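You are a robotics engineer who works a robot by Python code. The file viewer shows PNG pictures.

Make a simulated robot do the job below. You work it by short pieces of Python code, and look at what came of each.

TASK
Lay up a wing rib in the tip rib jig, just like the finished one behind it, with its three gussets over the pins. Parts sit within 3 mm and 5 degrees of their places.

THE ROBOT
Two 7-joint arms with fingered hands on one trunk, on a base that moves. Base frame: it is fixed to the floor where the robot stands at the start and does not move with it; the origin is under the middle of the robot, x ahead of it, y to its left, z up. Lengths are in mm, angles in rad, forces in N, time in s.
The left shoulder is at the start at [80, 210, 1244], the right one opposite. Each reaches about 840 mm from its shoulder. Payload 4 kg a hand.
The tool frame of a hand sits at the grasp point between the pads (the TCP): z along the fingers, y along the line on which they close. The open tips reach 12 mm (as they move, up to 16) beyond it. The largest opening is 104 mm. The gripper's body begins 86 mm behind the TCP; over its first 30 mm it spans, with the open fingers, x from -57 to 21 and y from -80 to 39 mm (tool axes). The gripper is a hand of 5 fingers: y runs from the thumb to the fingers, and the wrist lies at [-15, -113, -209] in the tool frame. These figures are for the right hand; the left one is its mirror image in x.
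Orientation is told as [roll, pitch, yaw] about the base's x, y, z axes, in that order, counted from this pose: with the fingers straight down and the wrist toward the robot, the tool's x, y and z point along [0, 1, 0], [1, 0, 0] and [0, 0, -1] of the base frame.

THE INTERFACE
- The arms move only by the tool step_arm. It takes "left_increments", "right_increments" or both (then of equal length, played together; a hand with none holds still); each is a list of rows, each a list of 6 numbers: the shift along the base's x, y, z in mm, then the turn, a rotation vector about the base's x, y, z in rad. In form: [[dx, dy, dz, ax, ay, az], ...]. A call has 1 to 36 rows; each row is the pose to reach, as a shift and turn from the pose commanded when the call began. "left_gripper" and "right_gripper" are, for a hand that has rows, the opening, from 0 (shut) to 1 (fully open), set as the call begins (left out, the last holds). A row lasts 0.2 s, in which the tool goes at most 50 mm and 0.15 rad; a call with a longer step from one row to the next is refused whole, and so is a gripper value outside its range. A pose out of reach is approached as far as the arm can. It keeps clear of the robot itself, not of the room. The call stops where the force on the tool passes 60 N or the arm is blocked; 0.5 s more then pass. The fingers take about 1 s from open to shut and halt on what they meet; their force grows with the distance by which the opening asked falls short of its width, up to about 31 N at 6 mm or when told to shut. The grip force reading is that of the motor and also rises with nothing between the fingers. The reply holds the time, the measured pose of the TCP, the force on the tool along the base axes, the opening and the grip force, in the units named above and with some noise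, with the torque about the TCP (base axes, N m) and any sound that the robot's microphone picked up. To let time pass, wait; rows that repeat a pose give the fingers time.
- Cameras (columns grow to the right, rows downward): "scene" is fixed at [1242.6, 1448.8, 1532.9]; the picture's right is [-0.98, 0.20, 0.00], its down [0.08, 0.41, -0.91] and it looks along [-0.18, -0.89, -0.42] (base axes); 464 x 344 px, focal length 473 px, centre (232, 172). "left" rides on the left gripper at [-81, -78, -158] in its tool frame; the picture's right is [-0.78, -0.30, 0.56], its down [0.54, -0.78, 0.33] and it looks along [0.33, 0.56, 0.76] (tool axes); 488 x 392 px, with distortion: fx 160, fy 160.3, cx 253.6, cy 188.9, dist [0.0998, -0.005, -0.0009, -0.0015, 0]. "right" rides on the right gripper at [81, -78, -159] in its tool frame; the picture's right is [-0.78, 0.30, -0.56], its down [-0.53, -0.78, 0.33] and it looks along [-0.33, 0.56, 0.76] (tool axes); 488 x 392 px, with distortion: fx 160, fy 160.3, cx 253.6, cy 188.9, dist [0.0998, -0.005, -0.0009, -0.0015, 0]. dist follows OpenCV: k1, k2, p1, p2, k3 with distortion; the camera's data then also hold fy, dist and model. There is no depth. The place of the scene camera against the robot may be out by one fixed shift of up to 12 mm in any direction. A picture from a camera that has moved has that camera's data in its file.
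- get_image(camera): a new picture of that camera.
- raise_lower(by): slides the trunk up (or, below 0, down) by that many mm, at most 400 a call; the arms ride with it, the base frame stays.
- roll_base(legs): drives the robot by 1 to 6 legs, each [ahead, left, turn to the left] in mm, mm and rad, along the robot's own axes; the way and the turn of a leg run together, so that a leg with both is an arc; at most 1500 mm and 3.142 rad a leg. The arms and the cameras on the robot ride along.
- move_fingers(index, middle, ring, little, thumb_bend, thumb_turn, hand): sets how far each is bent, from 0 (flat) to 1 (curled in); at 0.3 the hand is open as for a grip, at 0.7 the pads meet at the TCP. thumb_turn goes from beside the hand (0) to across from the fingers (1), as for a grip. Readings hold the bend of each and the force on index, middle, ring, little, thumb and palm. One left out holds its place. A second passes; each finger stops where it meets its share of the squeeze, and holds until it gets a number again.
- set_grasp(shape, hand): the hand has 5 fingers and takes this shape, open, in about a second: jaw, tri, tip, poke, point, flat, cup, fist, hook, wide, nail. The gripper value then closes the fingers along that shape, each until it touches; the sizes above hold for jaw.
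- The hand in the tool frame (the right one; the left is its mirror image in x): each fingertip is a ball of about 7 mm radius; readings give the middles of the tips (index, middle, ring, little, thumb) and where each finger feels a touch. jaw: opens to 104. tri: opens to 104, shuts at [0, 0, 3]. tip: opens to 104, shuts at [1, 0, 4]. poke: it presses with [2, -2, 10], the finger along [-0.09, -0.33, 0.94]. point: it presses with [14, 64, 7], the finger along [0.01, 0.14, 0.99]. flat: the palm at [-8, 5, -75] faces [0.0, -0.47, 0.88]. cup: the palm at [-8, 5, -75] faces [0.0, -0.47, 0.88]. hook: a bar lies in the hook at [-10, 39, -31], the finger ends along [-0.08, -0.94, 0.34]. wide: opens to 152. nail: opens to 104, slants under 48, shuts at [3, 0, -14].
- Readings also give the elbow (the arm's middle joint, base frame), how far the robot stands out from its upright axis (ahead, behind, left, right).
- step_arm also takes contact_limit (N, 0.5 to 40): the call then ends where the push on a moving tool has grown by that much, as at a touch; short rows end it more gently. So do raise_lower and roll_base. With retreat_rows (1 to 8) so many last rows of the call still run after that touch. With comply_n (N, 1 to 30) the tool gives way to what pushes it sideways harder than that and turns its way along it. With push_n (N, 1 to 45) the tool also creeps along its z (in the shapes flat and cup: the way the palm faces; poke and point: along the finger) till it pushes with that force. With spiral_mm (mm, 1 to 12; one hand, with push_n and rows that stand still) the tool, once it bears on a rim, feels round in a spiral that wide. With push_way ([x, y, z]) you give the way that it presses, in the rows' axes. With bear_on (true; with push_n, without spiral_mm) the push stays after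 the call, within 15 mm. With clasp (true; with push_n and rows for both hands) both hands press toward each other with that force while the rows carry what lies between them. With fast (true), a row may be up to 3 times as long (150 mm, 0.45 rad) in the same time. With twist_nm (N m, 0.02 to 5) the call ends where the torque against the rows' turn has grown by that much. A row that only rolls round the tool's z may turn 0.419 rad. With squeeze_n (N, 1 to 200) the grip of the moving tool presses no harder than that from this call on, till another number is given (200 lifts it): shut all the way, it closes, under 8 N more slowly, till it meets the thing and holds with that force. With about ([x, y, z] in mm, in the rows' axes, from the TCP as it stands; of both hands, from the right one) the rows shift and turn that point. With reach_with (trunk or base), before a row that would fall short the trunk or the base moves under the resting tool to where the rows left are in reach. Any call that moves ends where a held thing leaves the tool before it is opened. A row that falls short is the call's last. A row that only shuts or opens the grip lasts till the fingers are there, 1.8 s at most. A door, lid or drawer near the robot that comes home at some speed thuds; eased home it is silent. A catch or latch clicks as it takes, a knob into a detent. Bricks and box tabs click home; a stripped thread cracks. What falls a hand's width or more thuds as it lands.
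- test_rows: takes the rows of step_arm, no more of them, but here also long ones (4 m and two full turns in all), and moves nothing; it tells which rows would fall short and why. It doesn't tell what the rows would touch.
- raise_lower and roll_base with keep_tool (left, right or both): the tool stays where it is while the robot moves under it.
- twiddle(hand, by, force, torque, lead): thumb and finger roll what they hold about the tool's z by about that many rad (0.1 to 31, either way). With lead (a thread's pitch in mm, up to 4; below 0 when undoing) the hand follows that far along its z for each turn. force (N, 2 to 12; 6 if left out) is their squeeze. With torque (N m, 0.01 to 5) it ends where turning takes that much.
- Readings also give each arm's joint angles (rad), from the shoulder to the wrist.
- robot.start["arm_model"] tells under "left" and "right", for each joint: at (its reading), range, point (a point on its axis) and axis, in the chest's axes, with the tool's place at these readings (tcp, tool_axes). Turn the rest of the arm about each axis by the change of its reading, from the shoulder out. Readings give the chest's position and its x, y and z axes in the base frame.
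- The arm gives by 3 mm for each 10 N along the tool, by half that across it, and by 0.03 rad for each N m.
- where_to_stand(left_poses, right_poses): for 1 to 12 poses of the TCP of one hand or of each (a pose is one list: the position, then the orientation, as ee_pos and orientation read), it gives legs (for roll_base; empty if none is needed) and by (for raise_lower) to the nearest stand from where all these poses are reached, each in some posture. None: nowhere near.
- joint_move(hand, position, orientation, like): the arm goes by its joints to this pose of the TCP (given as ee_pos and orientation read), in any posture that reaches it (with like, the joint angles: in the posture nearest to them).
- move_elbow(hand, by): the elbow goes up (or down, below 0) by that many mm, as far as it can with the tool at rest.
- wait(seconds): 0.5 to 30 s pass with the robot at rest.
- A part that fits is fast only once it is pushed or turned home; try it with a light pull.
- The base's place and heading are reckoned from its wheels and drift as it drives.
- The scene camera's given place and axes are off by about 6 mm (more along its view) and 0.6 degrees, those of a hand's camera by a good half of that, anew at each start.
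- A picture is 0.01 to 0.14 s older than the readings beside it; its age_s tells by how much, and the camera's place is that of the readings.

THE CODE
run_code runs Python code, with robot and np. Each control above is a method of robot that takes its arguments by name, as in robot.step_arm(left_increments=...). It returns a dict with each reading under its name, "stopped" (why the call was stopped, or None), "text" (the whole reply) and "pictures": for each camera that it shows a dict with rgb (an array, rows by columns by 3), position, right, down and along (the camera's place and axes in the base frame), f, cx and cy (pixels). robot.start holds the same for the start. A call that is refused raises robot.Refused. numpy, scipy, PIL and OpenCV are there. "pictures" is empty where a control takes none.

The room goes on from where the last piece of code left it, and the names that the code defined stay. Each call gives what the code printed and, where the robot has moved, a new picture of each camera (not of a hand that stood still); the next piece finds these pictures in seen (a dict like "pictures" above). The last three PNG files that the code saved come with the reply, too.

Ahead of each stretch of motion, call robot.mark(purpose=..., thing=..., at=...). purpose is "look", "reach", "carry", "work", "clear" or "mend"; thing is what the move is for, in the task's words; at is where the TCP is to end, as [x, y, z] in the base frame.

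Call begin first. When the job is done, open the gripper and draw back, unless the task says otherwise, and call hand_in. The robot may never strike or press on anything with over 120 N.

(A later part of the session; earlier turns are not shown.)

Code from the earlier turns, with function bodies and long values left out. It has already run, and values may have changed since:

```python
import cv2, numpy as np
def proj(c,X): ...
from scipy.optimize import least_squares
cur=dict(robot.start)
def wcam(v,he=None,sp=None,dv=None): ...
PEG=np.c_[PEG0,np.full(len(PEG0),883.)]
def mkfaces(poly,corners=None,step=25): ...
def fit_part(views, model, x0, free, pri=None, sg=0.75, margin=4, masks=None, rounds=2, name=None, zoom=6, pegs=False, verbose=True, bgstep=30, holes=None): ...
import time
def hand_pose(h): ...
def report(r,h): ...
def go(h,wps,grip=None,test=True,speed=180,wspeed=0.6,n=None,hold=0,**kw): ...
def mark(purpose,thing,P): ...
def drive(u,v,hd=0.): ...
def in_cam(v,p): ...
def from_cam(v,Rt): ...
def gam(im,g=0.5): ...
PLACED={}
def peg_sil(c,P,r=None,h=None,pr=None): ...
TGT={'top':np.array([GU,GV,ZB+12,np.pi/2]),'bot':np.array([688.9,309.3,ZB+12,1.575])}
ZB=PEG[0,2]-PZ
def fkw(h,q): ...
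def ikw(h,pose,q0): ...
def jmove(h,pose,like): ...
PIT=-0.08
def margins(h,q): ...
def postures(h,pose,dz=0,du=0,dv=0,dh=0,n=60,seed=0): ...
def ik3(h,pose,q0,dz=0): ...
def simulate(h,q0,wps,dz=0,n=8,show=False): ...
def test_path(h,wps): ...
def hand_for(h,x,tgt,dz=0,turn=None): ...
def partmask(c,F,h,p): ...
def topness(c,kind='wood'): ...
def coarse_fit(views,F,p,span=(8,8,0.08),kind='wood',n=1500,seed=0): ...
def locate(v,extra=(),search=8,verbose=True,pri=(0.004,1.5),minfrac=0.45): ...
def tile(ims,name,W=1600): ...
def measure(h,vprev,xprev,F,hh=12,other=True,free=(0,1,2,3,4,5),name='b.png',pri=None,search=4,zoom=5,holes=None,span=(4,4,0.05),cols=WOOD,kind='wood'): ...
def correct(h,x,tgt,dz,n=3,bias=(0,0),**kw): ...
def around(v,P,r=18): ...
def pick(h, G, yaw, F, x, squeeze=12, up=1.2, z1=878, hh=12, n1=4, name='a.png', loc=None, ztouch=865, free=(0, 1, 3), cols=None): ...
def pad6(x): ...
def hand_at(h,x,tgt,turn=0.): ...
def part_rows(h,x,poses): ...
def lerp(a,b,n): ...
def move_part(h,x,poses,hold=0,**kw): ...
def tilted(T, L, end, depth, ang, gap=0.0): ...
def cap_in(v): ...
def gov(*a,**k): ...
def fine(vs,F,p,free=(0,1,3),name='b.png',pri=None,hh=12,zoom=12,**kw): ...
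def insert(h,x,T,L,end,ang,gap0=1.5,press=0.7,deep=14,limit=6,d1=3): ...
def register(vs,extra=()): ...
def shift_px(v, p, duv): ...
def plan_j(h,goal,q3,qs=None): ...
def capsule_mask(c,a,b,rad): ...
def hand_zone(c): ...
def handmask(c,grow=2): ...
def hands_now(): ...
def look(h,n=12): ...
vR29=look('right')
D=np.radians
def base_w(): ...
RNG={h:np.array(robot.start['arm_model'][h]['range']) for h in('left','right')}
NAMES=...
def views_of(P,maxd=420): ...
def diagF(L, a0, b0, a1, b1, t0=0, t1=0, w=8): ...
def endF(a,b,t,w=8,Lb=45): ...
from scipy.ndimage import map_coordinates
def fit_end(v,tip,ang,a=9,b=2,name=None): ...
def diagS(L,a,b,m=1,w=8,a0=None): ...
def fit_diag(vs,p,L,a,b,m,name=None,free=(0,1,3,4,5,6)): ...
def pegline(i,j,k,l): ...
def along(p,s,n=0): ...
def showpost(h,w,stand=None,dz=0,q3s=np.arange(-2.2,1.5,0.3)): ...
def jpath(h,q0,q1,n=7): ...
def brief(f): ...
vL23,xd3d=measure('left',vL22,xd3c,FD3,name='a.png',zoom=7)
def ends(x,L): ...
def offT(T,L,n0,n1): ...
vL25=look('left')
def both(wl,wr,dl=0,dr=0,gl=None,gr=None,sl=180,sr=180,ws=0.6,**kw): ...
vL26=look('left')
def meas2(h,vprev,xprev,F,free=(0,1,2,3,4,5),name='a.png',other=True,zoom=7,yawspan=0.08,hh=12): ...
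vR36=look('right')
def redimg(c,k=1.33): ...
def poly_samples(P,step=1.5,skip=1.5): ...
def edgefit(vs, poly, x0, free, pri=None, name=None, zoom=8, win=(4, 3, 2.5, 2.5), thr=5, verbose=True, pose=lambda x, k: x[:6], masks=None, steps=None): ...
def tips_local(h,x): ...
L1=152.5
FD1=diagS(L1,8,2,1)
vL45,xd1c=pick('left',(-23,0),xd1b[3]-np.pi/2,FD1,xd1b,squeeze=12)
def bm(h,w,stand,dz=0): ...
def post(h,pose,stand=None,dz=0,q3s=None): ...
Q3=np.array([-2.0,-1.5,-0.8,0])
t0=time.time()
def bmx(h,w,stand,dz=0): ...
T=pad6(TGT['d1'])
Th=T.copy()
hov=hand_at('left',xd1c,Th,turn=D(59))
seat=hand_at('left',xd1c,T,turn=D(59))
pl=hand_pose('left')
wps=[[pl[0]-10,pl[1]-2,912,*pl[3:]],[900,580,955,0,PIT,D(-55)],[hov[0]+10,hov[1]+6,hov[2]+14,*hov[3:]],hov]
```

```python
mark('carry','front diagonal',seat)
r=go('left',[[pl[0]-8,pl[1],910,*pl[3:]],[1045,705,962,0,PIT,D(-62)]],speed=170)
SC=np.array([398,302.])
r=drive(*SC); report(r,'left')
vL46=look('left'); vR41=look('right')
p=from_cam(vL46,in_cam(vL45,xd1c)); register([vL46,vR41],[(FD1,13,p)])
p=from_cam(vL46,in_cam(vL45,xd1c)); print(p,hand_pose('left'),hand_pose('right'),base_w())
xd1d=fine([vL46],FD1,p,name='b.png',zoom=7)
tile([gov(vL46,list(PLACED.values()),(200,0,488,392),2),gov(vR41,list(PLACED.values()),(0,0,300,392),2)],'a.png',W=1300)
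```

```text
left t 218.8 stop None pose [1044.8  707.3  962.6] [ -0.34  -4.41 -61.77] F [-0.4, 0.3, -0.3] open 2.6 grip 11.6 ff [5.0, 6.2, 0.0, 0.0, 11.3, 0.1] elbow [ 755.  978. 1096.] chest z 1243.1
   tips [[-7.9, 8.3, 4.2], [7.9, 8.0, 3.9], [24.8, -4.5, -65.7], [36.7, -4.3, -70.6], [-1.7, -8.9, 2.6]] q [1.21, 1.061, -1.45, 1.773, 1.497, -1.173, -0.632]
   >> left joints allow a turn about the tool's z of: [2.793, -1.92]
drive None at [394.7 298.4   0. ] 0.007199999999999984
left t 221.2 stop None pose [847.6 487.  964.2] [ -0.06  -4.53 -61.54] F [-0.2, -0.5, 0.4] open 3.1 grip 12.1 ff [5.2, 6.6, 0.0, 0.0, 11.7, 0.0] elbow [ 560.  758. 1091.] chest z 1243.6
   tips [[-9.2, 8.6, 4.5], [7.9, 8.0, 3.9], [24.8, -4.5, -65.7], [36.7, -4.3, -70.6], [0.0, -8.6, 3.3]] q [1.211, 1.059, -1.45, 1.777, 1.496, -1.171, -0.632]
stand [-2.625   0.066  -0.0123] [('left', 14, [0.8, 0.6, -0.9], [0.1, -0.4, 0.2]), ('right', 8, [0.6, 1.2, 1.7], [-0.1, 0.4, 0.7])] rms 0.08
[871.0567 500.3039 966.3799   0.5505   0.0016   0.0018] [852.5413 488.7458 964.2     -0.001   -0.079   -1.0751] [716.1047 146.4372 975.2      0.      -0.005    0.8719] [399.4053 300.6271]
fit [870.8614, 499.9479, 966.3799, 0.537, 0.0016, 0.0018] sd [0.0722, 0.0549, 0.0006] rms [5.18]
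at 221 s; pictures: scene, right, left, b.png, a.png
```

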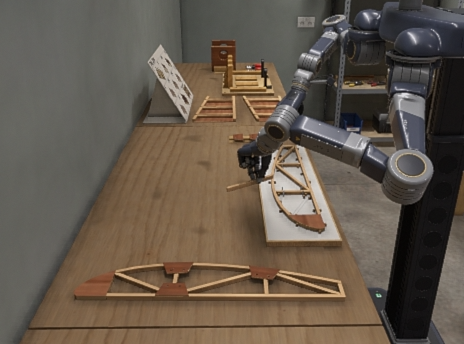

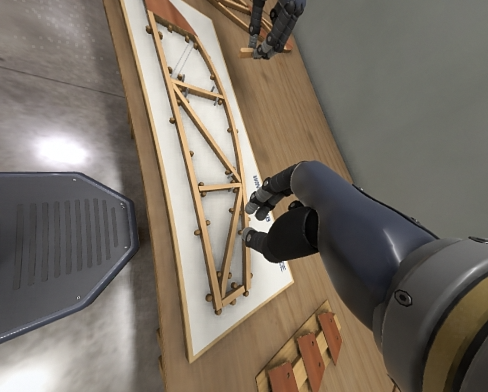

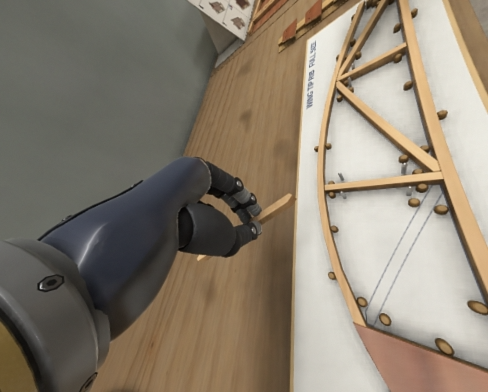

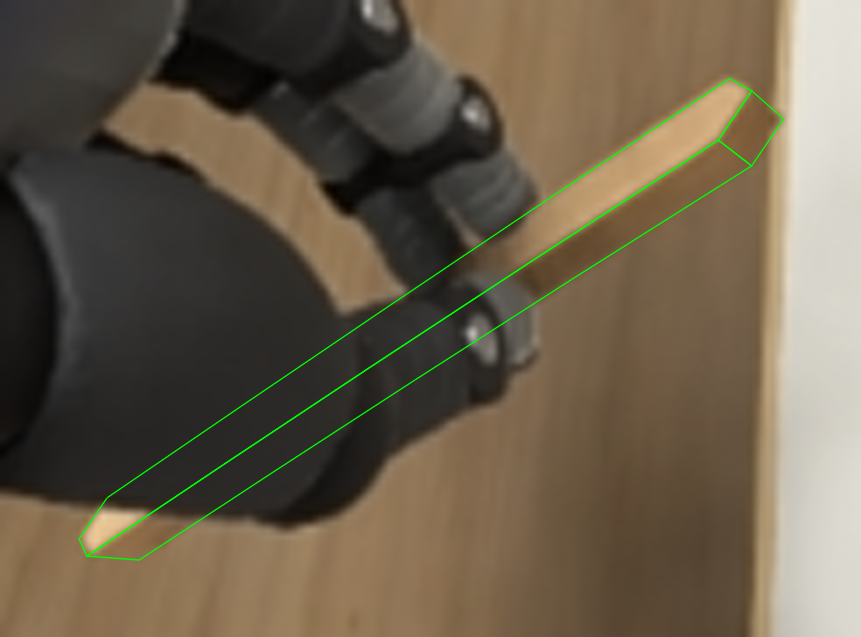

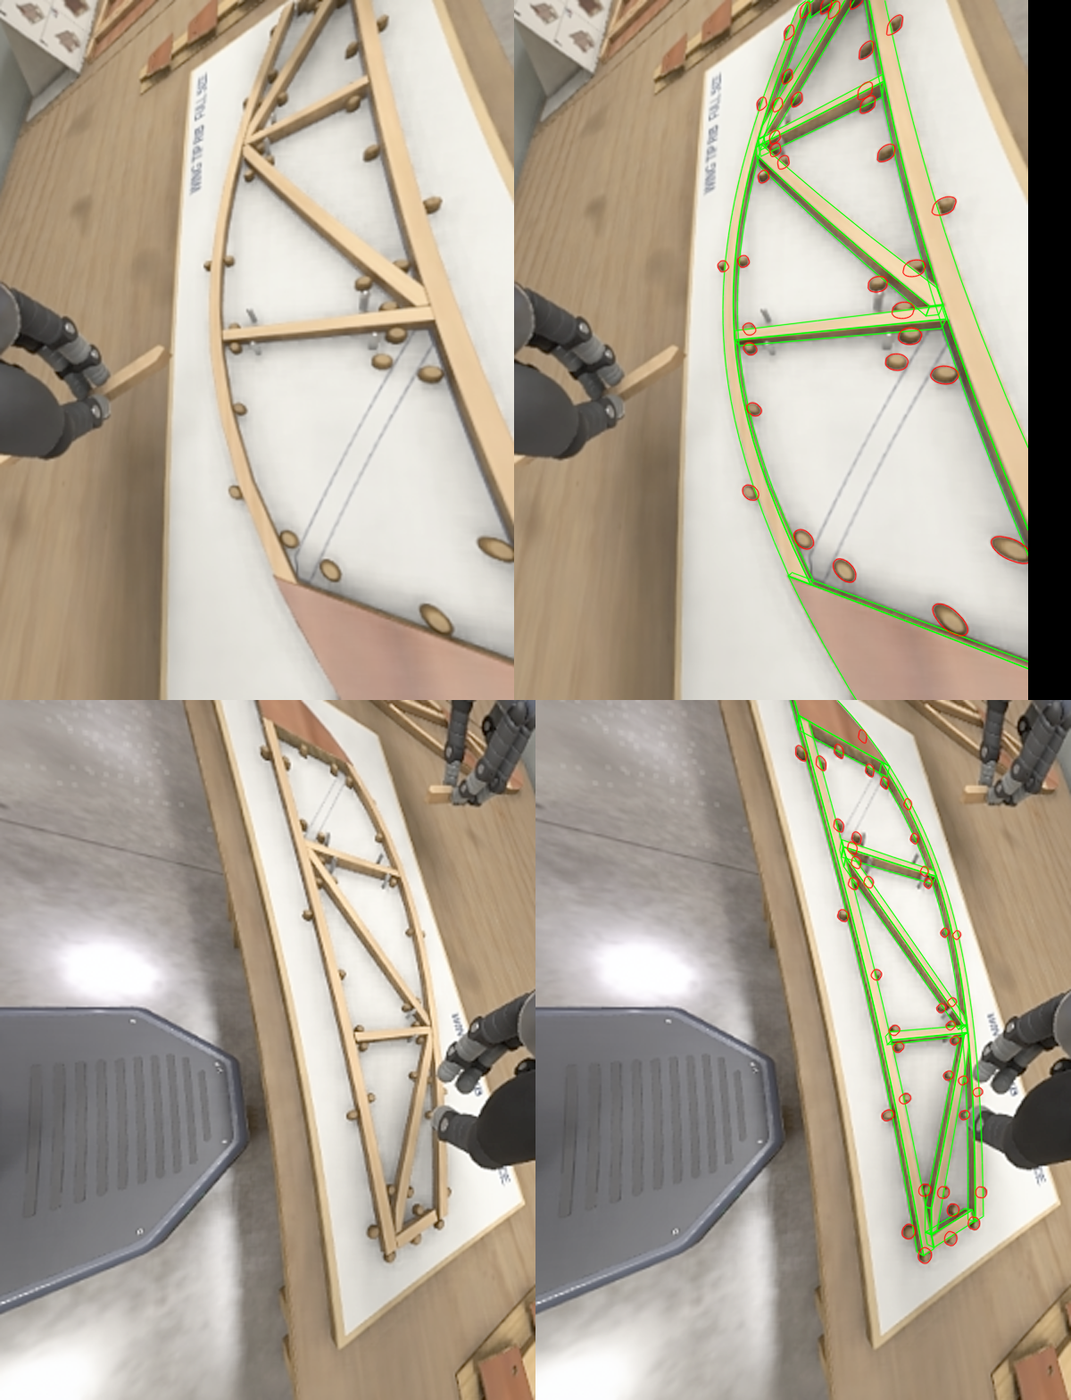

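```python
Th=T.copy(); Th[2]+=25
hov=hand_at('left',xd1d,Th,turn=D(30)); seat=hand_at('left',xd1d,T,turn=D(30)); print(hov)
wps=[[hov[0]+14,hov[1]+2,hov[2]+22,*hov[3:5],hov[5]-0.05],hov]
print(test_path('left',wps+[seat]))
showpost('left',hov,q3s=[-1.2,-1.0,-0.8,-0.6,-0.4,-0.2,0,0.3])
for q3 in (-0.5,-0.3,0):
    q1=post('left',hov,q3s=[q3])[0][1]; print(q3,jpath('left',cur['left_joint angles'],q1).tolist())
```

```text
[718.1976 476.0181 918.5214   0.0009  -0.0805  -0.5244]
every row is in reach
   [ 1.4  -0.57 -0.8   2.37  0.29 -1.7  -1.19] 0.2 [435. 343. 999.]
   [ 1.08 -0.44 -0.6   2.37  0.39 -1.63 -1.  ] 0.2 [401. 392. 979.]
   [ 0.81 -0.38 -0.4   2.37  0.44 -1.58 -0.88] 0.2 [384. 425. 972.]
   [ 0.55 -0.35 -0.2   2.37  0.48 -1.53 -0.8 ] 0.2 [373. 452. 969.]
   [ 0.3  -0.34  0.    2.37  0.51 -1.49 -0.72] 0.2 [364. 477. 968.]
   [-0.07 -0.36  0.3   2.37  0.55 -1.43 -0.61] 0.2 [354. 516. 970.]
-0.5 [[851.0, 489.0, 966.0], [854.0, 449.0, 984.0], [854.0, 431.0, 998.0], [848.0, 431.0, 1001.0], [827.0, 445.0, 986.0], [786.0, 462.0, 955.0], [718.0, 476.0, 919.0]]
-0.3 [[851.0, 489.0, 966.0], [859.0, 438.0, 995.0], [861.0, 413.0, 1017.0], [854.0, 412.0, 1021.0], [833.0, 426.0, 1002.0], [790.0, 449.0, 964.0], [718.0, 476.0, 919.0]]
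0 [[851.0, 489.0, 966.0], [865.0, 421.0, 1012.0], [866.0, 387.0, 1044.0], [859.0, 382.0, 1050.0], [837.0, 398.0, 1023.0], [792.0, 429.0, 973.0], [718.0, 476.0, 919.0]]
at 221 s; pictures: scene
```

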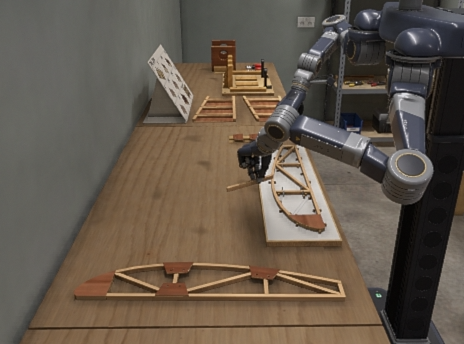

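```python
r=go('left',wps,speed=140,wspeed=0.45)
vL47,xd1e=meas2('left',vL46,xd1d,FD1,zoom=8); print(ends(xd1e,L1),ends(T,L1))
```

```text
left t 223.5 stop None pose [720.2 475.9 919.1] [ -0.06  -4.47 -30.14] F [0.5, -0.7, 0.2] open 2.9 grip 12.5 ff [5.4, 6.1, 0.0, 0.1, 11.3, 0.0] elbow [ 399.  747. 1086.] chest z 1244.7
   tips [[-9.2, 8.6, 4.5], [9.2, 7.9, 4.1], [24.8, -4.5, -65.7], [36.7, -4.3, -70.6], [0.0, -8.6, 3.3]] q [1.862, 0.986, -2.208, 2.37, 0.6, -0.906, 0.204]
   >> left joints allow a turn about the tool's z of: [4.712, -1.396]
locate left [2, 8, 20, 23] rms 0.07 [-1.   2.2 -0.3] [-0.5 -0.2 -1.5]
locate right [8, 20, 28, 33, 36, 40, 41] rms 0.07 [0.6 0.9 1.3] [ 0.3  0.1 -0.3]
pred [729.3852 495.4538 919.9839   1.0857   0.0024   0.0027] swing 0.030
fit [728.6114, 495.799, 920.1443, 1.101, -0.022, 0.0039] sd [0.0671, 0.0821, 0.0845, 0.0006, 0.0052, 0.0012] rms [4.95 4.56]
[[694.3, 427.7, 908.4], [763.3, 563.6, 907.9]] [[692.5, 427.6, 883.7], [763.3, 562.7, 883.7]]
at 223 s; pictures: scene, left, a.png
```

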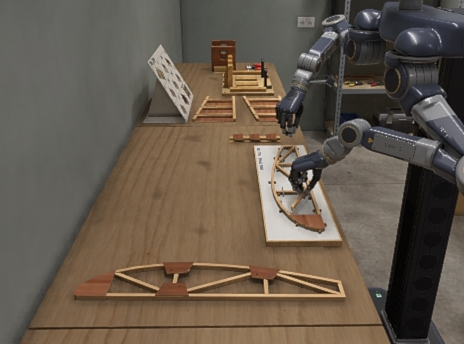

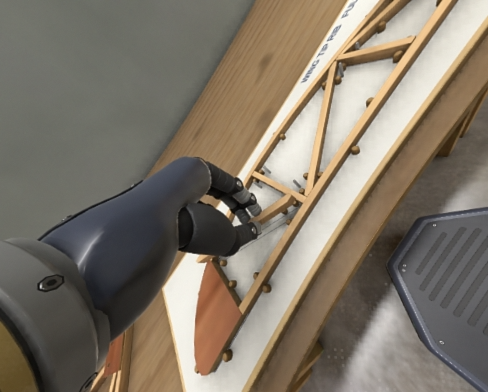

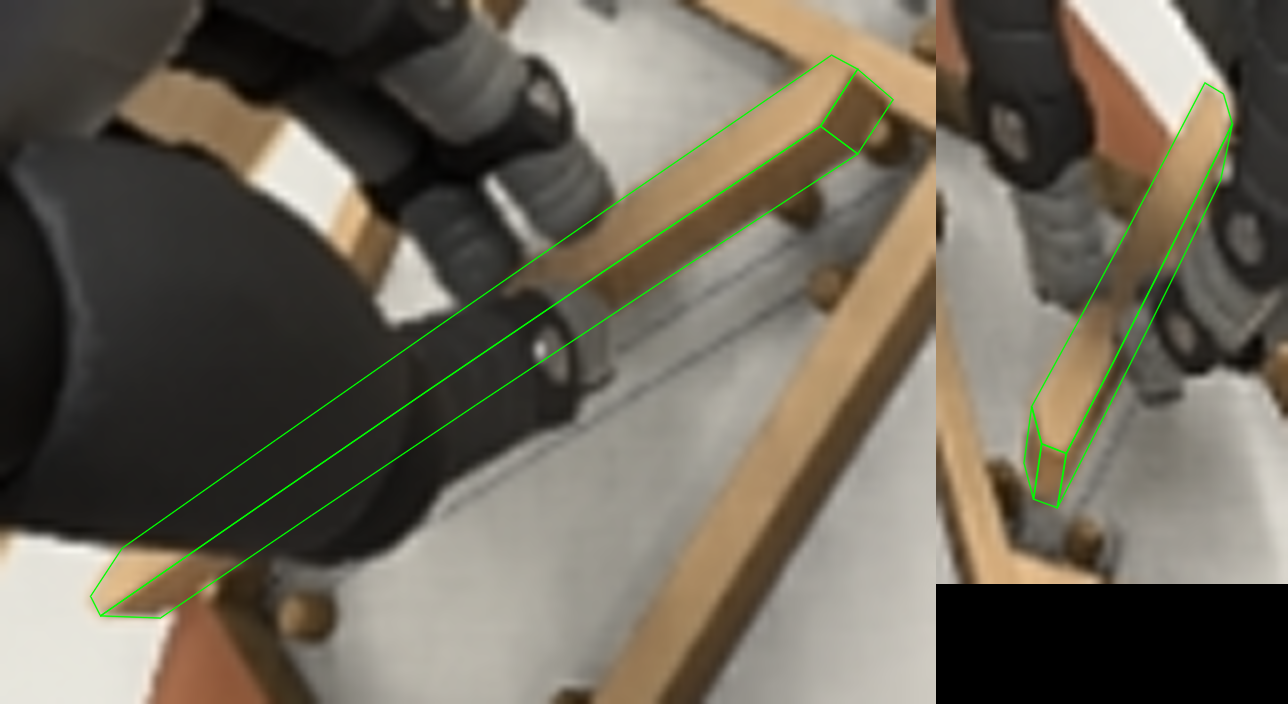

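```python
T2=offT(T,L1,-0.5,0.0); xd1e[4]*=0.5
pre=tilted(T2,L1,-1,-3.0,0.04,2.5); print(ends(pre,L1))
r=move_part('left',xd1e,lerp(xd1e,pre,3),hold=1)
vL48,xd1f=meas2('left',vL47,xd1e,FD1,zoom=8,yawspan=0.02,name='b.png'); print(ends(xd1f,L1)); xd1f[4]*=0.5
assert np.abs(np.array(ends(xd1f,L1))-ends(pre,L1)).max()<2.5
r=insert('left',xd1f,T2,L1,-1,0.045,gap0=2.5,press=1.1,deep=14,limit=5,d1=3.5)
vL49=look('left'); vR42=look('right'); p=from_cam(vL49,in_cam(vL48,xd1f))
for w in (vL49,vR42): locate(w,[(FD1,13,p)],search=2)
p=from_cam(vL49,in_cam(vL48,xd1f)); print(ends(p,L1),ends(T,L1))
tile([gov(vL49,[(FD1,12,T)],around(vL49,(722,485,890),75),5),gov(vR42,[(FD1,12,T)],around(vR42,(725,490,890),45),8)],'a.png')
```

```text
[[694.1, 429.6, 898.7], [764.4, 564.8, 904.8]]
left t 224.4 stop None pose [720.1 476.5 910.8] [  2.46  -3.67 -30.6 ] F [0.7, 0.4, 0.8] open 2.9 grip 12.3 ff [5.3, 6.1, 0.0, 0.0, 11.5, 0.0] elbow [ 413.  761. 1102.] chest z 1243.9
   tips [[-9.2, 8.6, 4.5], [9.2, 7.9, 4.1], [24.8, -4.5, -65.7], [36.7, -4.3, -70.6], [0.0, -8.6, 3.3]] q [1.791, 1.03, -2.248, 2.365, 0.483, -0.885, 0.318]
   >> left joints allow a turn about the tool's z of: [4.712, -1.396]
[[-9.0, 4.2, 3.7], [8.4, 2.9, 4.1], None, None, [0.2, -3.4, 3.5]] [0.03, -0.01, 0.0]
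locate left [2, 8, 20, 23] rms 0.08 [-2.9  1.9 -1.6] [ 0.7 -0.1 -0.6]
locate right [8, 20, 28, 33, 36, 40, 41] rms 0.08 [0.7 1.4 1.2] [ 0.4 -0.  -0.4]
pred [728.714  496.7289 913.6302   1.0954   0.0016  -0.0395] swing 0.009
fit [729.0412, 497.1443, 913.4345, 1.0935, -0.0223, -0.0394] sd [0.0869, 0.1076, 0.0939, 0.0006, 0.0079, 0.0012] rms [4.56 5.33]
[[694.5, 429.7, 898.4], [764.5, 565.1, 904.4]]
left t 228.4 stop None pose [718.8 475.8 893.1] [  0.46  -3.55 -30.89] F [0.8, -0.5, 0.7] open 2.9 grip 11.9 ff [5.7, 6.1, 0.1, 0.0, 11.3, 0.0] elbow [ 443.  783. 1139.] chest z 1241.9
   tips [[-9.2, 8.6, 4.5], [9.2, 7.9, 4.1], [24.8, -4.5, -65.7], [36.7, -4.3, -70.6], [0.0, -8.6, 3.3]] q [1.677, 1.162, -2.297, 2.318, 0.438, -0.744, 0.503]
   >> left joints allow a turn about the tool's z of: [0.524, -1.396]
[[-9.1, 3.8, 4.2], [9.8, 2.4, 4.3], None, None, [-0.4, -4.3, 2.5]] [0.02, 0.0, 0.03]
locate left [2, 8, 20, 23] rms 0.06 [ 0.6  2.1 -0.2] [-0.3  0.  -0.5]
locate right [8, 20, 28, 33, 36, 40, 41] rms 0.06 [0.2 0.8 1.2] [ 0.3  0.1 -0.3]
[[692.1, 428.6, 882.6], [763.3, 563.5, 883.5]] [[692.5, 427.6, 883.7], [763.3, 562.7, 883.7]]
at 228 s; pictures: scene, left, b.png, a.png
```

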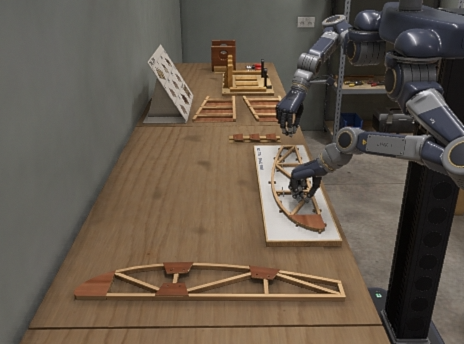

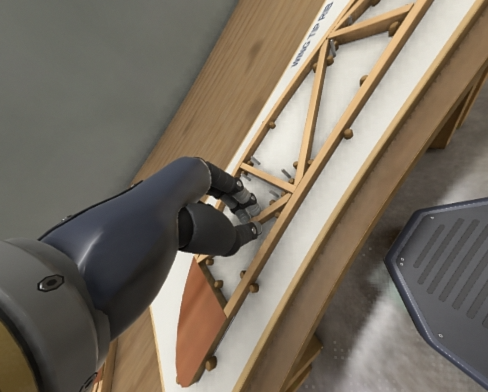

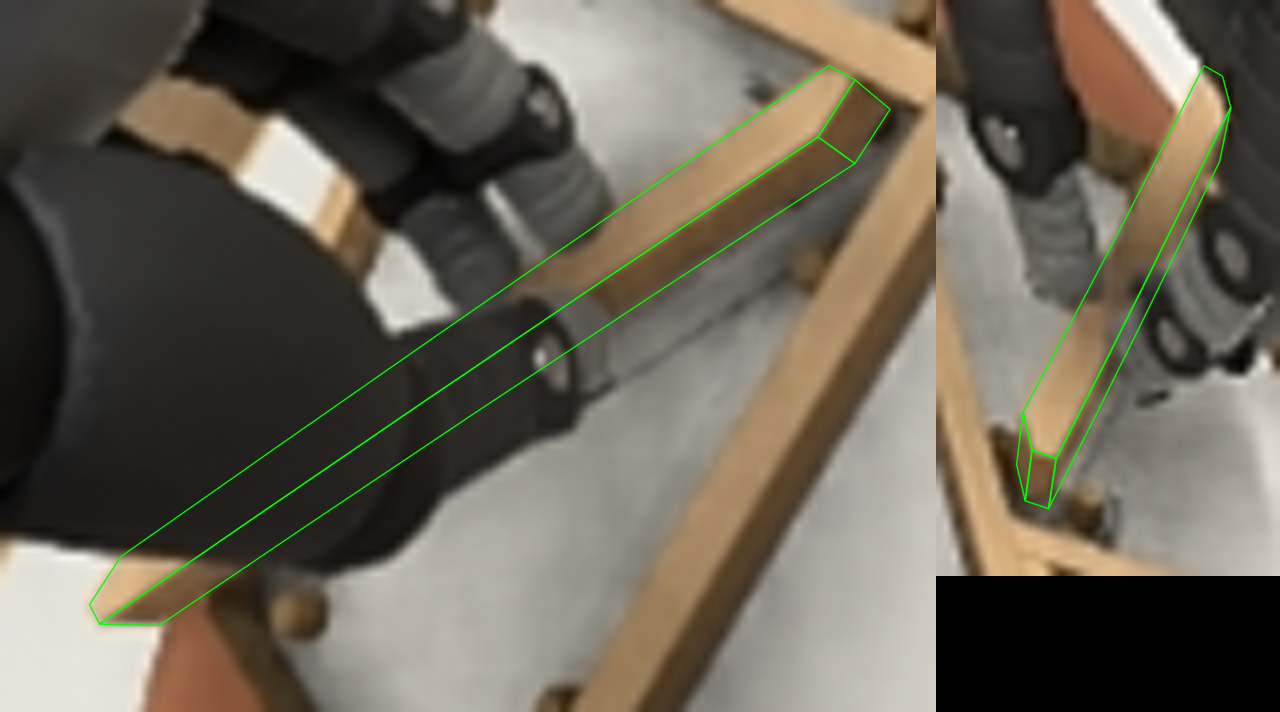

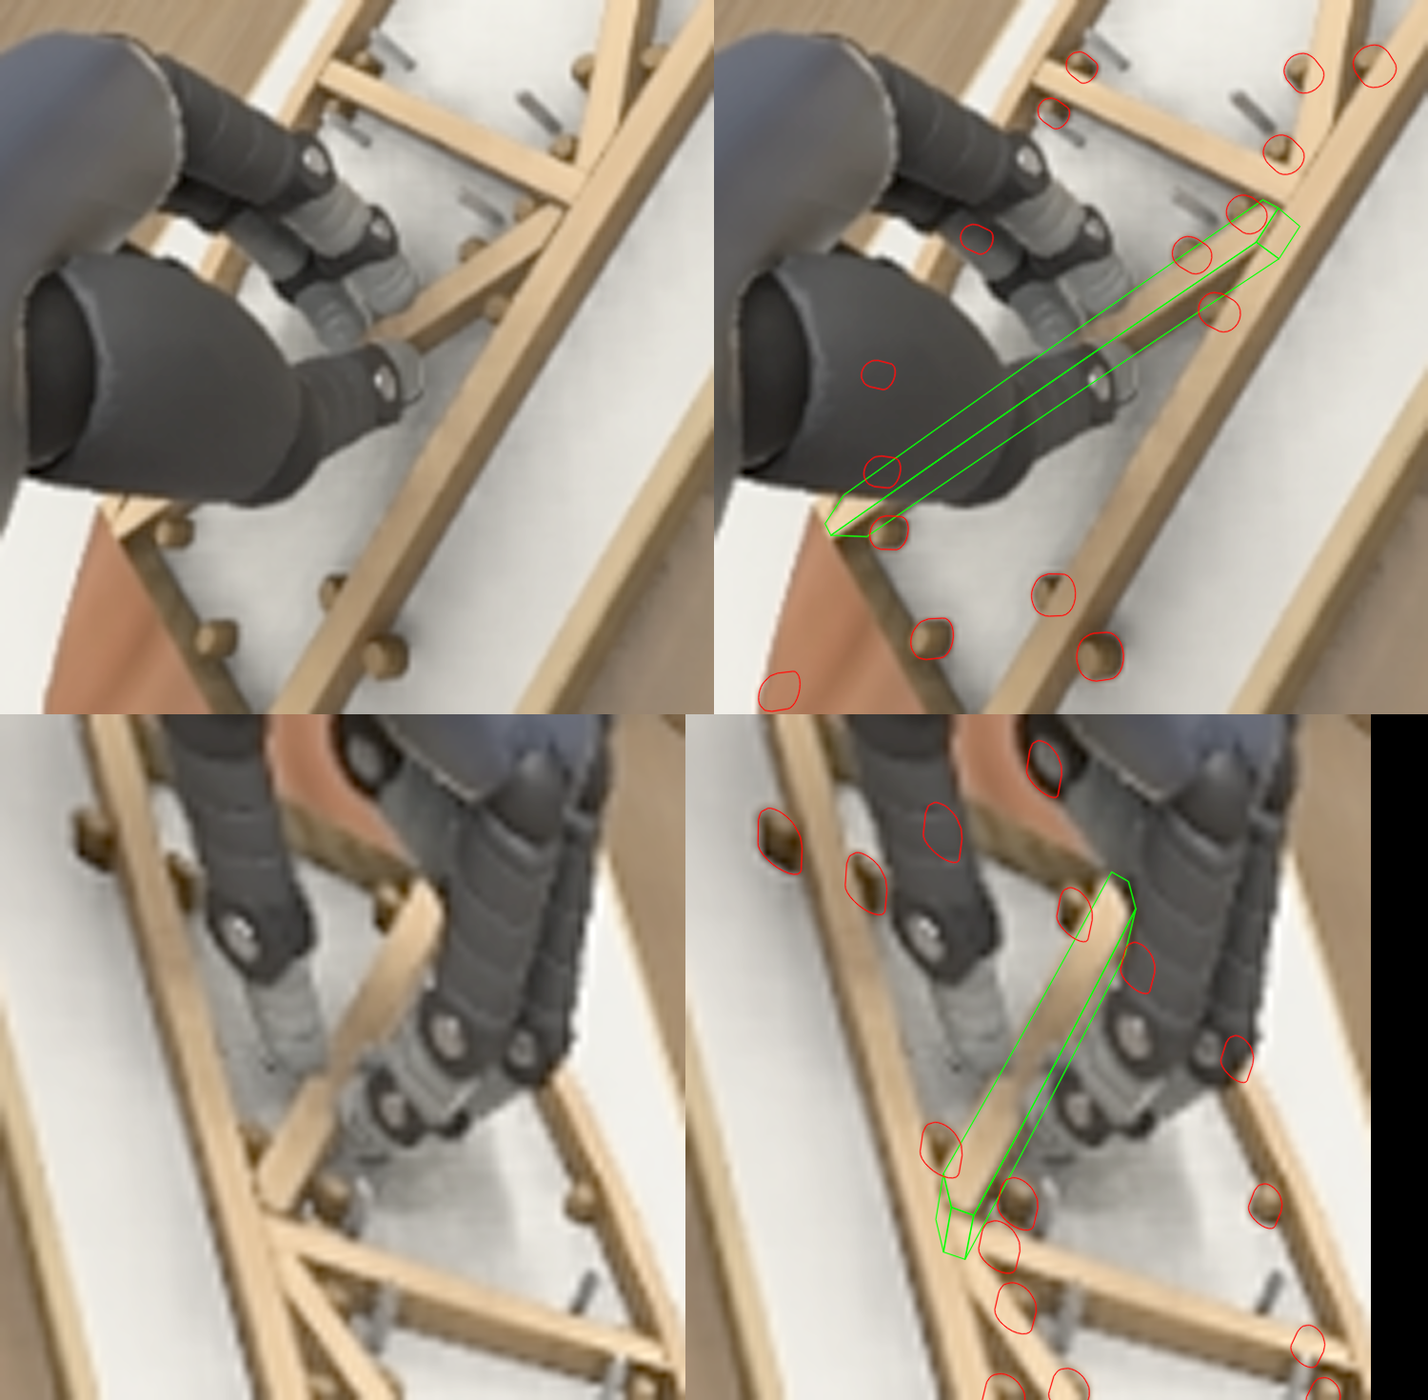

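```python
NAMES.update({id(v):k for k,v in list(globals().items()) if isinstance(v,dict) and 'cam' in v and (k.startswith(('vL','vR','S')) )})
PIN0=np.array([(772.2,436.5),(770.9,409.5),(714.3,436.5),(714.3,409.5),(757,241.4),(751.7,215)])
def pinsil(c,P,H=22,r=1.6): return peg_sil(c,[P[0],P[1],PEG[0,2]],pr=[r,r,0.01,H])
def pin_crops(i,n=12,P=None,H=22):
    P=PIN0[i] if P is None else P; ims=[]; used=[]
    for a,b,v in views_of((*P,ZB+12)):
        if len(v.get('obs',{}))<4: continue
        c=wcam(v); uv=proj(c,np.array([[*P,ZB],[*P,ZB+H]]))
        if handmask(c)[int(uv[:,1].mean()),int(uv[:,0].mean())]: continue
        if any(np.linalg.norm(c['position']-q)<14 for q in used): continue
        used.append(c['position']); x0,y0=np.clip(uv.mean(0).astype(int)-12,0,[463,367]); s=10
        im=gam(cv2.resize(c['rgb'][y0:y0+24,x0:x0+24],None,fx=s,fy=s,interpolation=cv2.INTER_CUBIC),0.8).copy()
        cv2.polylines(im,[np.round(((pinsil(c,P,H)-[x0,y0]+.5)*s-.5)*16).astype(np.int32)],True,(255,0,0),1,cv2.LINE_AA,4); cv2.putText(im,'%d %s'%(i,b),(3,16),0,0.55,(0,0,255),1); ims.append(im)
        if len(ims)>=n: break
    return ims
tile(pin_crops(0)+pin_crops(1),'a.png',W=1440); tile(pin_crops(2)+pin_crops(3),'b.png',W=1440); tile(pin_crops(4)+pin_crops(5),'c.png',W=1440)
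```

```text
at 228 s; pictures: a.png, b.png, c.png
```

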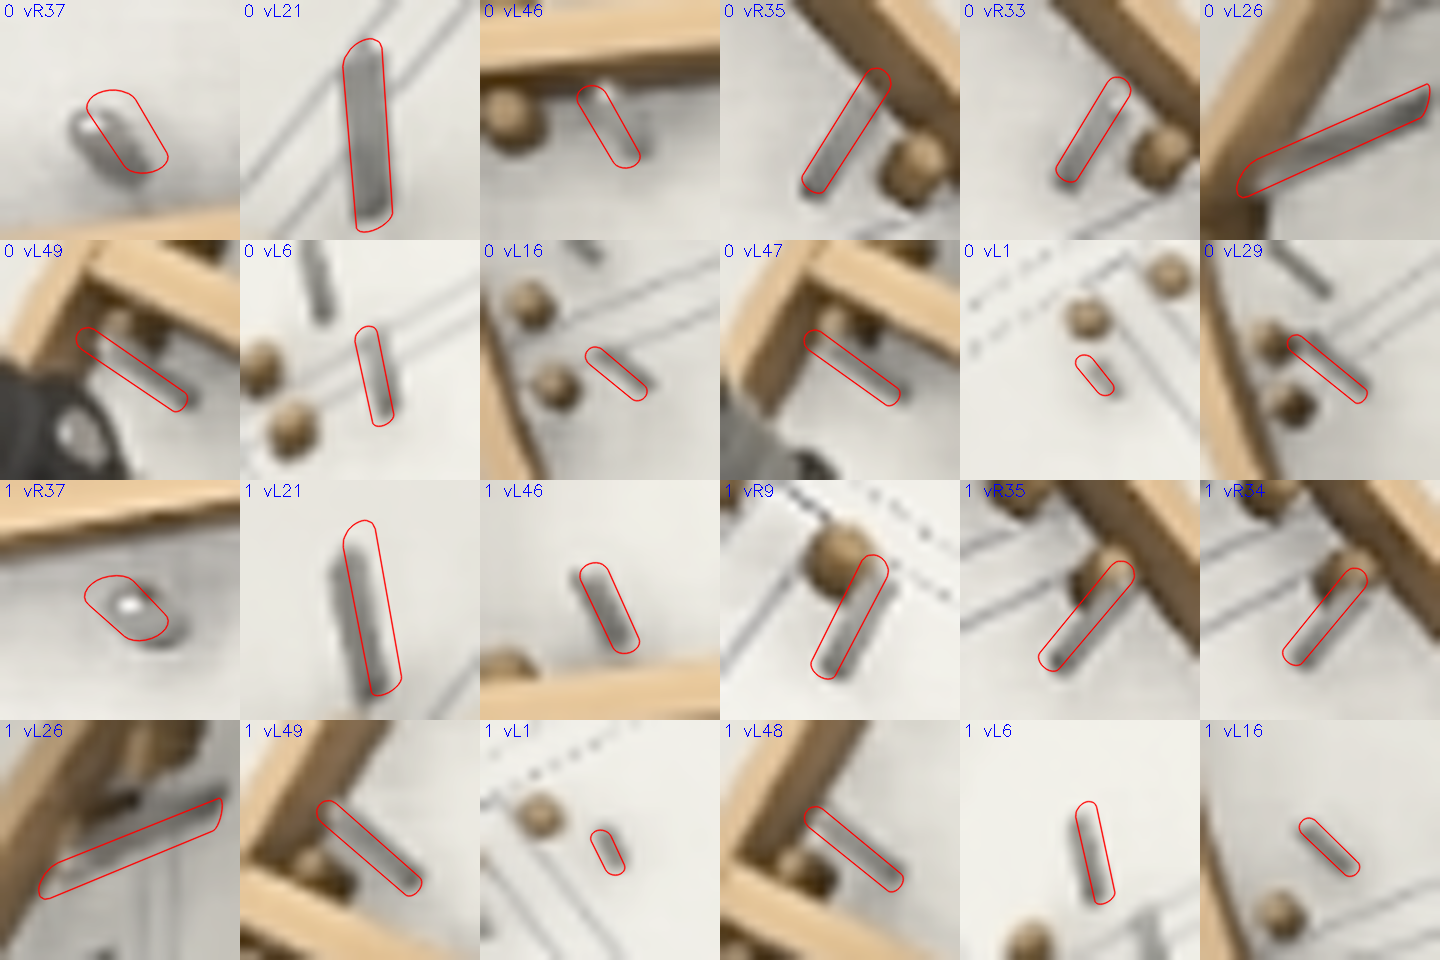

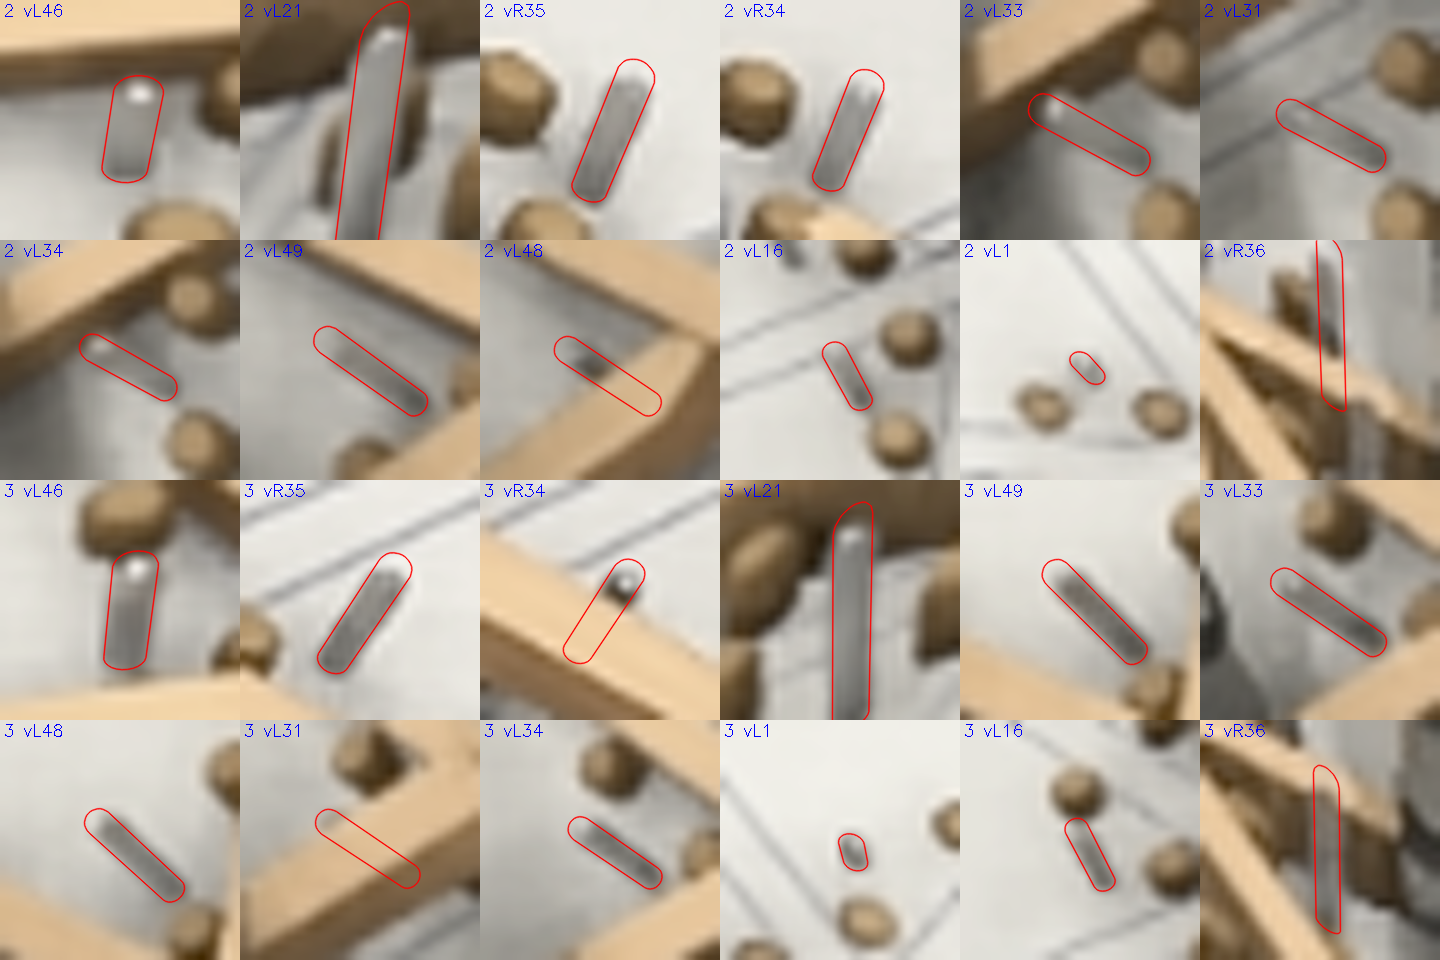

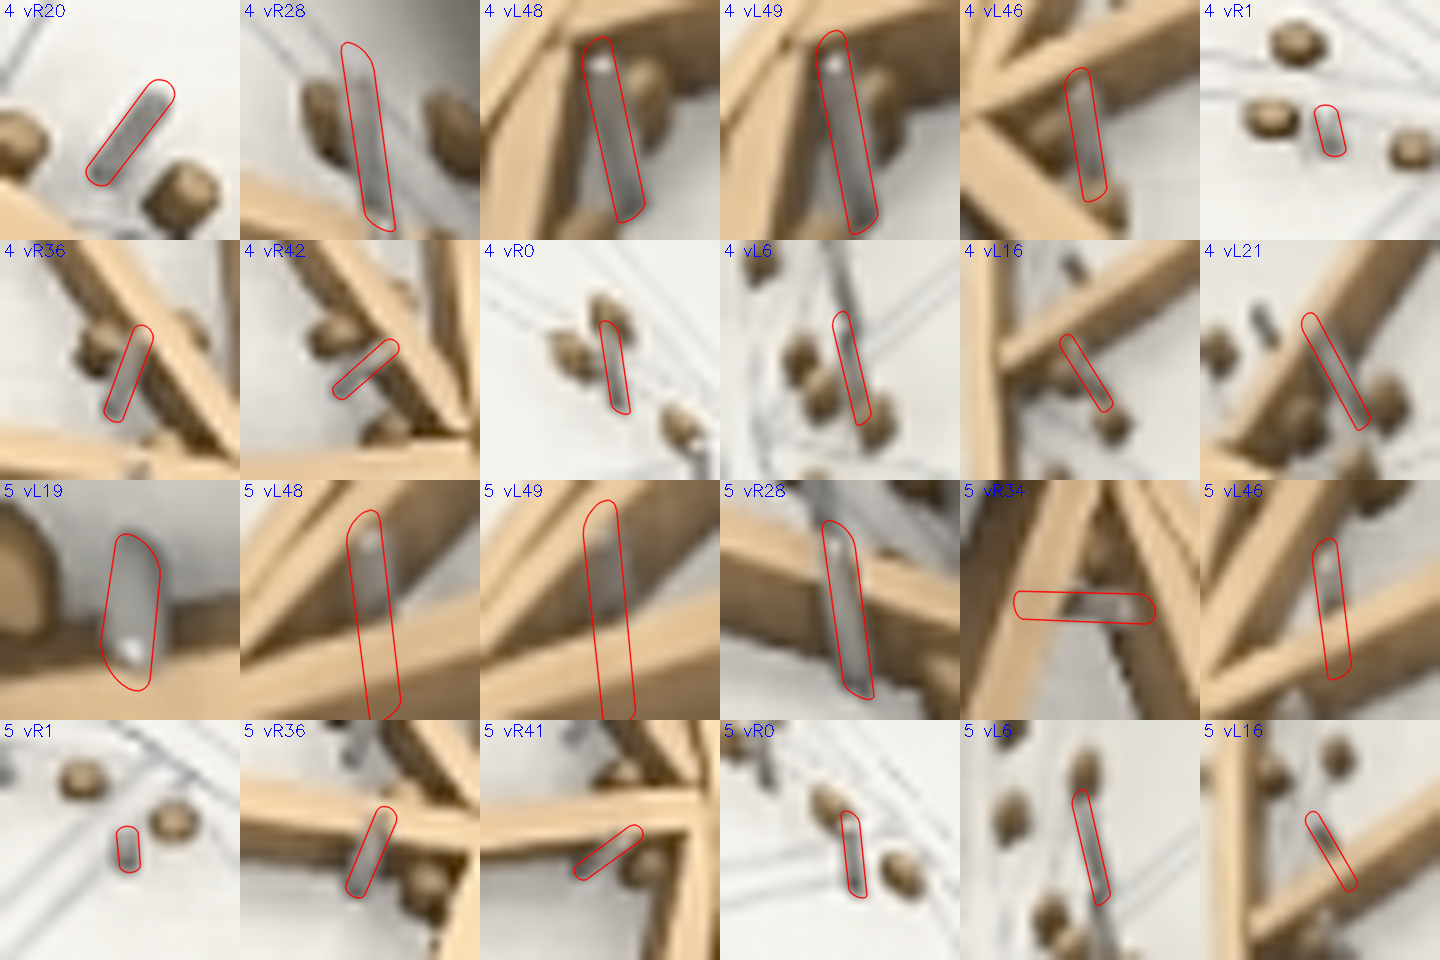

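```python
PIN1=np.array([(770.9,436.5),(772.2,409.5),(714.3,436.5),(714.3,409.5),(757,241.4),(751.4,215)])
def pin_obs(P):
    out=[]; used=[]
    for a,b,v in views_of((*P,ZB+10)):
        if len(v.get('obs',{}))<4 or a<0.4: continue
        c=wcam(v)
        if sum(np.linalg.norm(c['position']-q)<14 for q in used)>=1: continue
        im=c['f32']; Y=im@[.299,.587,.114]; sat=(im[...,0]-im[...,2])/np.maximum(im[...,0],1)
        uv=proj(c,np.array([[*P,ZB+z] for z in np.arange(2,17,1.5)])); t=uv[-1]-uv[0]
        if np.linalg.norm(t)<3: continue
        t/=np.linalg.norm(t); n=np.array([-t[1],t[0]]); J=np.array([(proj(c,np.array([*(P+e),ZB+9]))-proj(c,np.array([*P,ZB+9])))@n for e in np.eye(2)])
        rp=1.5*np.linalg.norm(J); s=np.arange(-rp-2,rp+2.01,0.25); offs=[]
        for q in uv:
            X=q+n*s[:,None]; y=map_coordinates(Y,[X[:,1],X[:,0]],order=3); sa=map_coordinates(sat,[X[:,1],X[:,0]],order=1)
            if sa.max()>0.15 or min(y[0],y[-1])<120 or abs(y[0]-y[-1])>22: continue
            d=np.linspace(y[:2].mean(),y[-2:].mean(),len(s))-y
            if d.max()<25: continue
            d=np.maximum(np.minimum(d,0.7*d.max())-0.2*d.max(),0); offs.append((d*s).sum()/d.sum())
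        if len(offs)>=3: out.append((b,J,np.median(offs))); used.append(c['position'])
    return out
for i in range(6):
    P=PIN1[i].copy()
    for it in range(2):
        o=pin_obs(P); A=np.array([k[1] for k in o]); b=np.array([k[2] for k in o])
        f=least_squares(lambda d:np.r_[(A@d-b)/0.15,d/1.5],[0,0],loss='soft_l1'); P+=f.x
    print(i,np.round(P,2),np.round(np.sqrt(np.diag(np.linalg.inv(f.jac.T@f.jac))),2),[(k[0],round(float(e),2)) for k,e in zip(o,A@f.x-b)]); PIN1[i]=P
for i in (0,2,4): d=PIN1[i]-PIN1[i+1]; print(np.round((PIN1[i]+PIN1[i+1])/2,2),np.linalg.norm(d).round(2),np.degrees(np.arctan2(-d[0],d[1])).round(2))
tile(pin_crops(0,6,PIN1[0],21)+pin_crops(1,6,PIN1[1],21)+pin_crops(4,6,PIN1[4],21)+pin_crops(5,6,PIN1[5],21),'a.png',W=1440)
```

```text
0 [770.77 435.37] [0.07 0.07] [('vR12', -0.1), ('vR37', 0.09), ('vL21', 0.03), ('vR11', 0.17), ('vL46', -0.12), ('vR8', 0.02), ('vR35', -0.1), ('vR33', -0.07), ('vL26', -0.04), ('vL6', 0.02), ('vL16', 0.03), ('vL30', -0.01), ('vL11', 0.01), ('vR42', -0.12)]
1 [772.06 408.39] [0.1  0.08] [('vR12', -0.1), ('vR11', 0.0), ('vL21', 0.04), ('vL46', -0.01), ('vR35', -0.05), ('vR33', -0.1), ('vL6', 0.0), ('vL16', 0.13), ('vL43', -0.14), ('vL29', -0.0), ('vL11', -0.02)]
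2 [713.95 436.29] [0.09 0.09] [('vL46', -0.0), ('vR11', 0.08), ('vR8', 0.02), ('vR35', -0.14), ('vL49', -0.02), ('vL30', -0.04), ('vL7', 0.01)]
3 [714.1  409.23] [0.08 0.07] [('vL46', 0.05), ('vR11', 0.02), ('vR35', -0.04), ('vR8', -0.02), ('vL21', -0.15), ('vL49', 0.02), ('vL33', -0.04), ('vL48', -0.02), ('vL34', -0.06), ('vL6', 0.06), ('vL16', 0.02)]
4 [756.66 241.73] [0.1 0.1] [('vR12', -0.02), ('vR21', 0.05), ('vR18', 0.02), ('vL48', 0.01), ('vR34', 0.06), ('vR0', 0.04)]
5 [751.21 215.36] [0.38 0.2 ] [('vL19', 1.41), ('vR12', 0.33), ('vR21', 0.09), ('vR0', -0.07)]
[771.42 421.88] 27.02 2.74
[714.02 422.76] 27.06 0.33
[753.93 228.54] 26.93 -11.67
at 228 s; pictures: a.png
```

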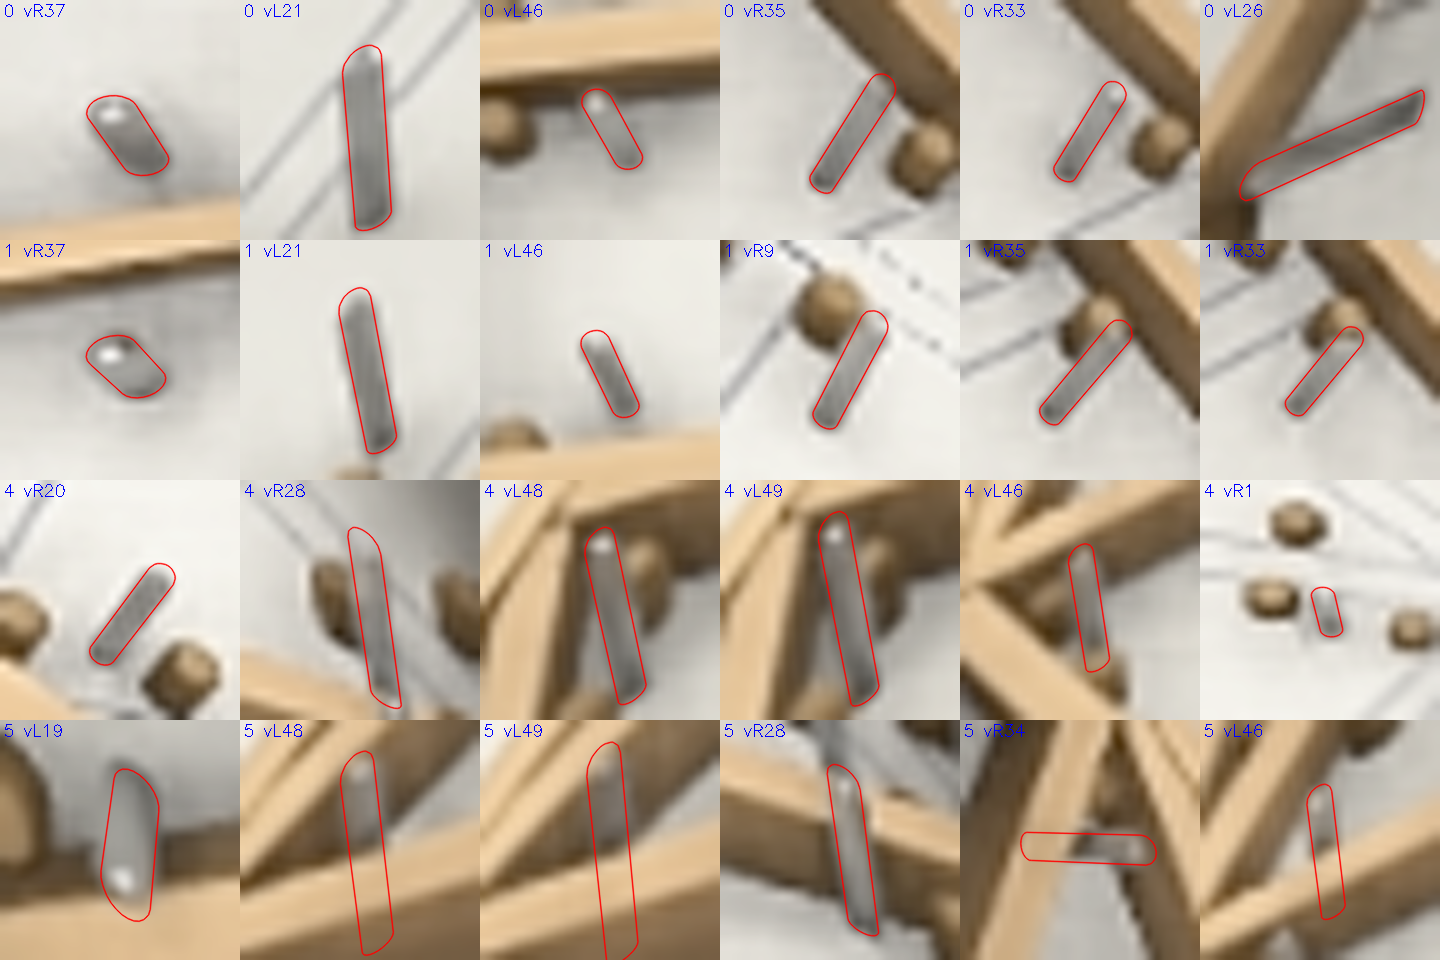

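```python
PINS=PIN1.copy(); PINH=20.7
def gpoly(a=30,b=10,wl=36,ws=23.5): return np.array([(-a,-wl),(b,-ws),(b,ws),(-a,wl)],float)
def circ(c,r,n=12): t=np.linspace(0,2*np.pi,n,endpoint=False); return np.c_[c[0]+r*np.cos(t),c[1]+r*np.sin(t)]
gm=lambda x,k:(mkfaces(gpoly(*x[6:10]),step=20),x[10],x[:6])
gh=lambda x,k:[circ((0,s*x[11]),x[12]) for s in(-1,1)]
XG=[]
for j,(u_,vs) in enumerate(((776.5,[vR36,vR29,vL25,vL26]),(842,[vR36,vR29,vL26,vL23]),(907,[vR36,vL26,vL23]))):
    x0=np.r_[u_,-83.5,879,0,0,0,30,10,36,23.5,2.2,13.5,2.5]
    x=fit_part(vs,gm,x0,{0:.05,1:.05,2:.05,3:.001,6:.05,7:.05,8:.05,9:.05,10:.05,11:.05,12:.05},pri={10:(2.2,0.7),12:(2.5,0.5)},sg=0.62,margin=3,holes=gh,name='abc'[j]+'.png',zoom=9,tstep=8,bgstep=6,rounds=3); XG.append(x)
```

```text
fit [776.9149, -83.3733, 880.0959, 0.0056, 0.0, 0.0, 30.6513, 9.1764, 35.7669, 23.0152, 2.0349, 13.5869, 2.6484] sd [0.0555, 0.047, 0.094, 0.0011, 0.0504, 0.1122, 0.113, 0.1367, 0.1404, 0.0468, 0.0489] rms [ 8.58 10.41 12.56 12.22]
fit [1034.5102, -78.9726, 878.2562, 0.0202, 0.0, 0.0, 223.3322, -181.5477, 37.0291, 24.7139, 7.9439, -677.4872, 2.5] sd [1.0291, 0.3317, 0.1203, 0.0015, 1.0191, 1.0142, 0.1235, 0.1169, 0.1199, 31622.7766, 0.5] rms [14.43 12.12 11.16 11.12]
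fit [912.8955, -84.3836, 877.276, -0.008, 0.0, 0.0, 35.5466, 7.2376, 38.1995, 23.4516, 8.1848, 13.9386, 2.1599] sd [0.2871, 0.1492, 0.1629, 0.0024, 0.2305, 0.2613, 0.1963, 0.1953, 0.1194, 0.1819, 0.2867] rms [13.58 13.55 13.97]
at 228 s; pictures: a.png, b.png, c.png
```

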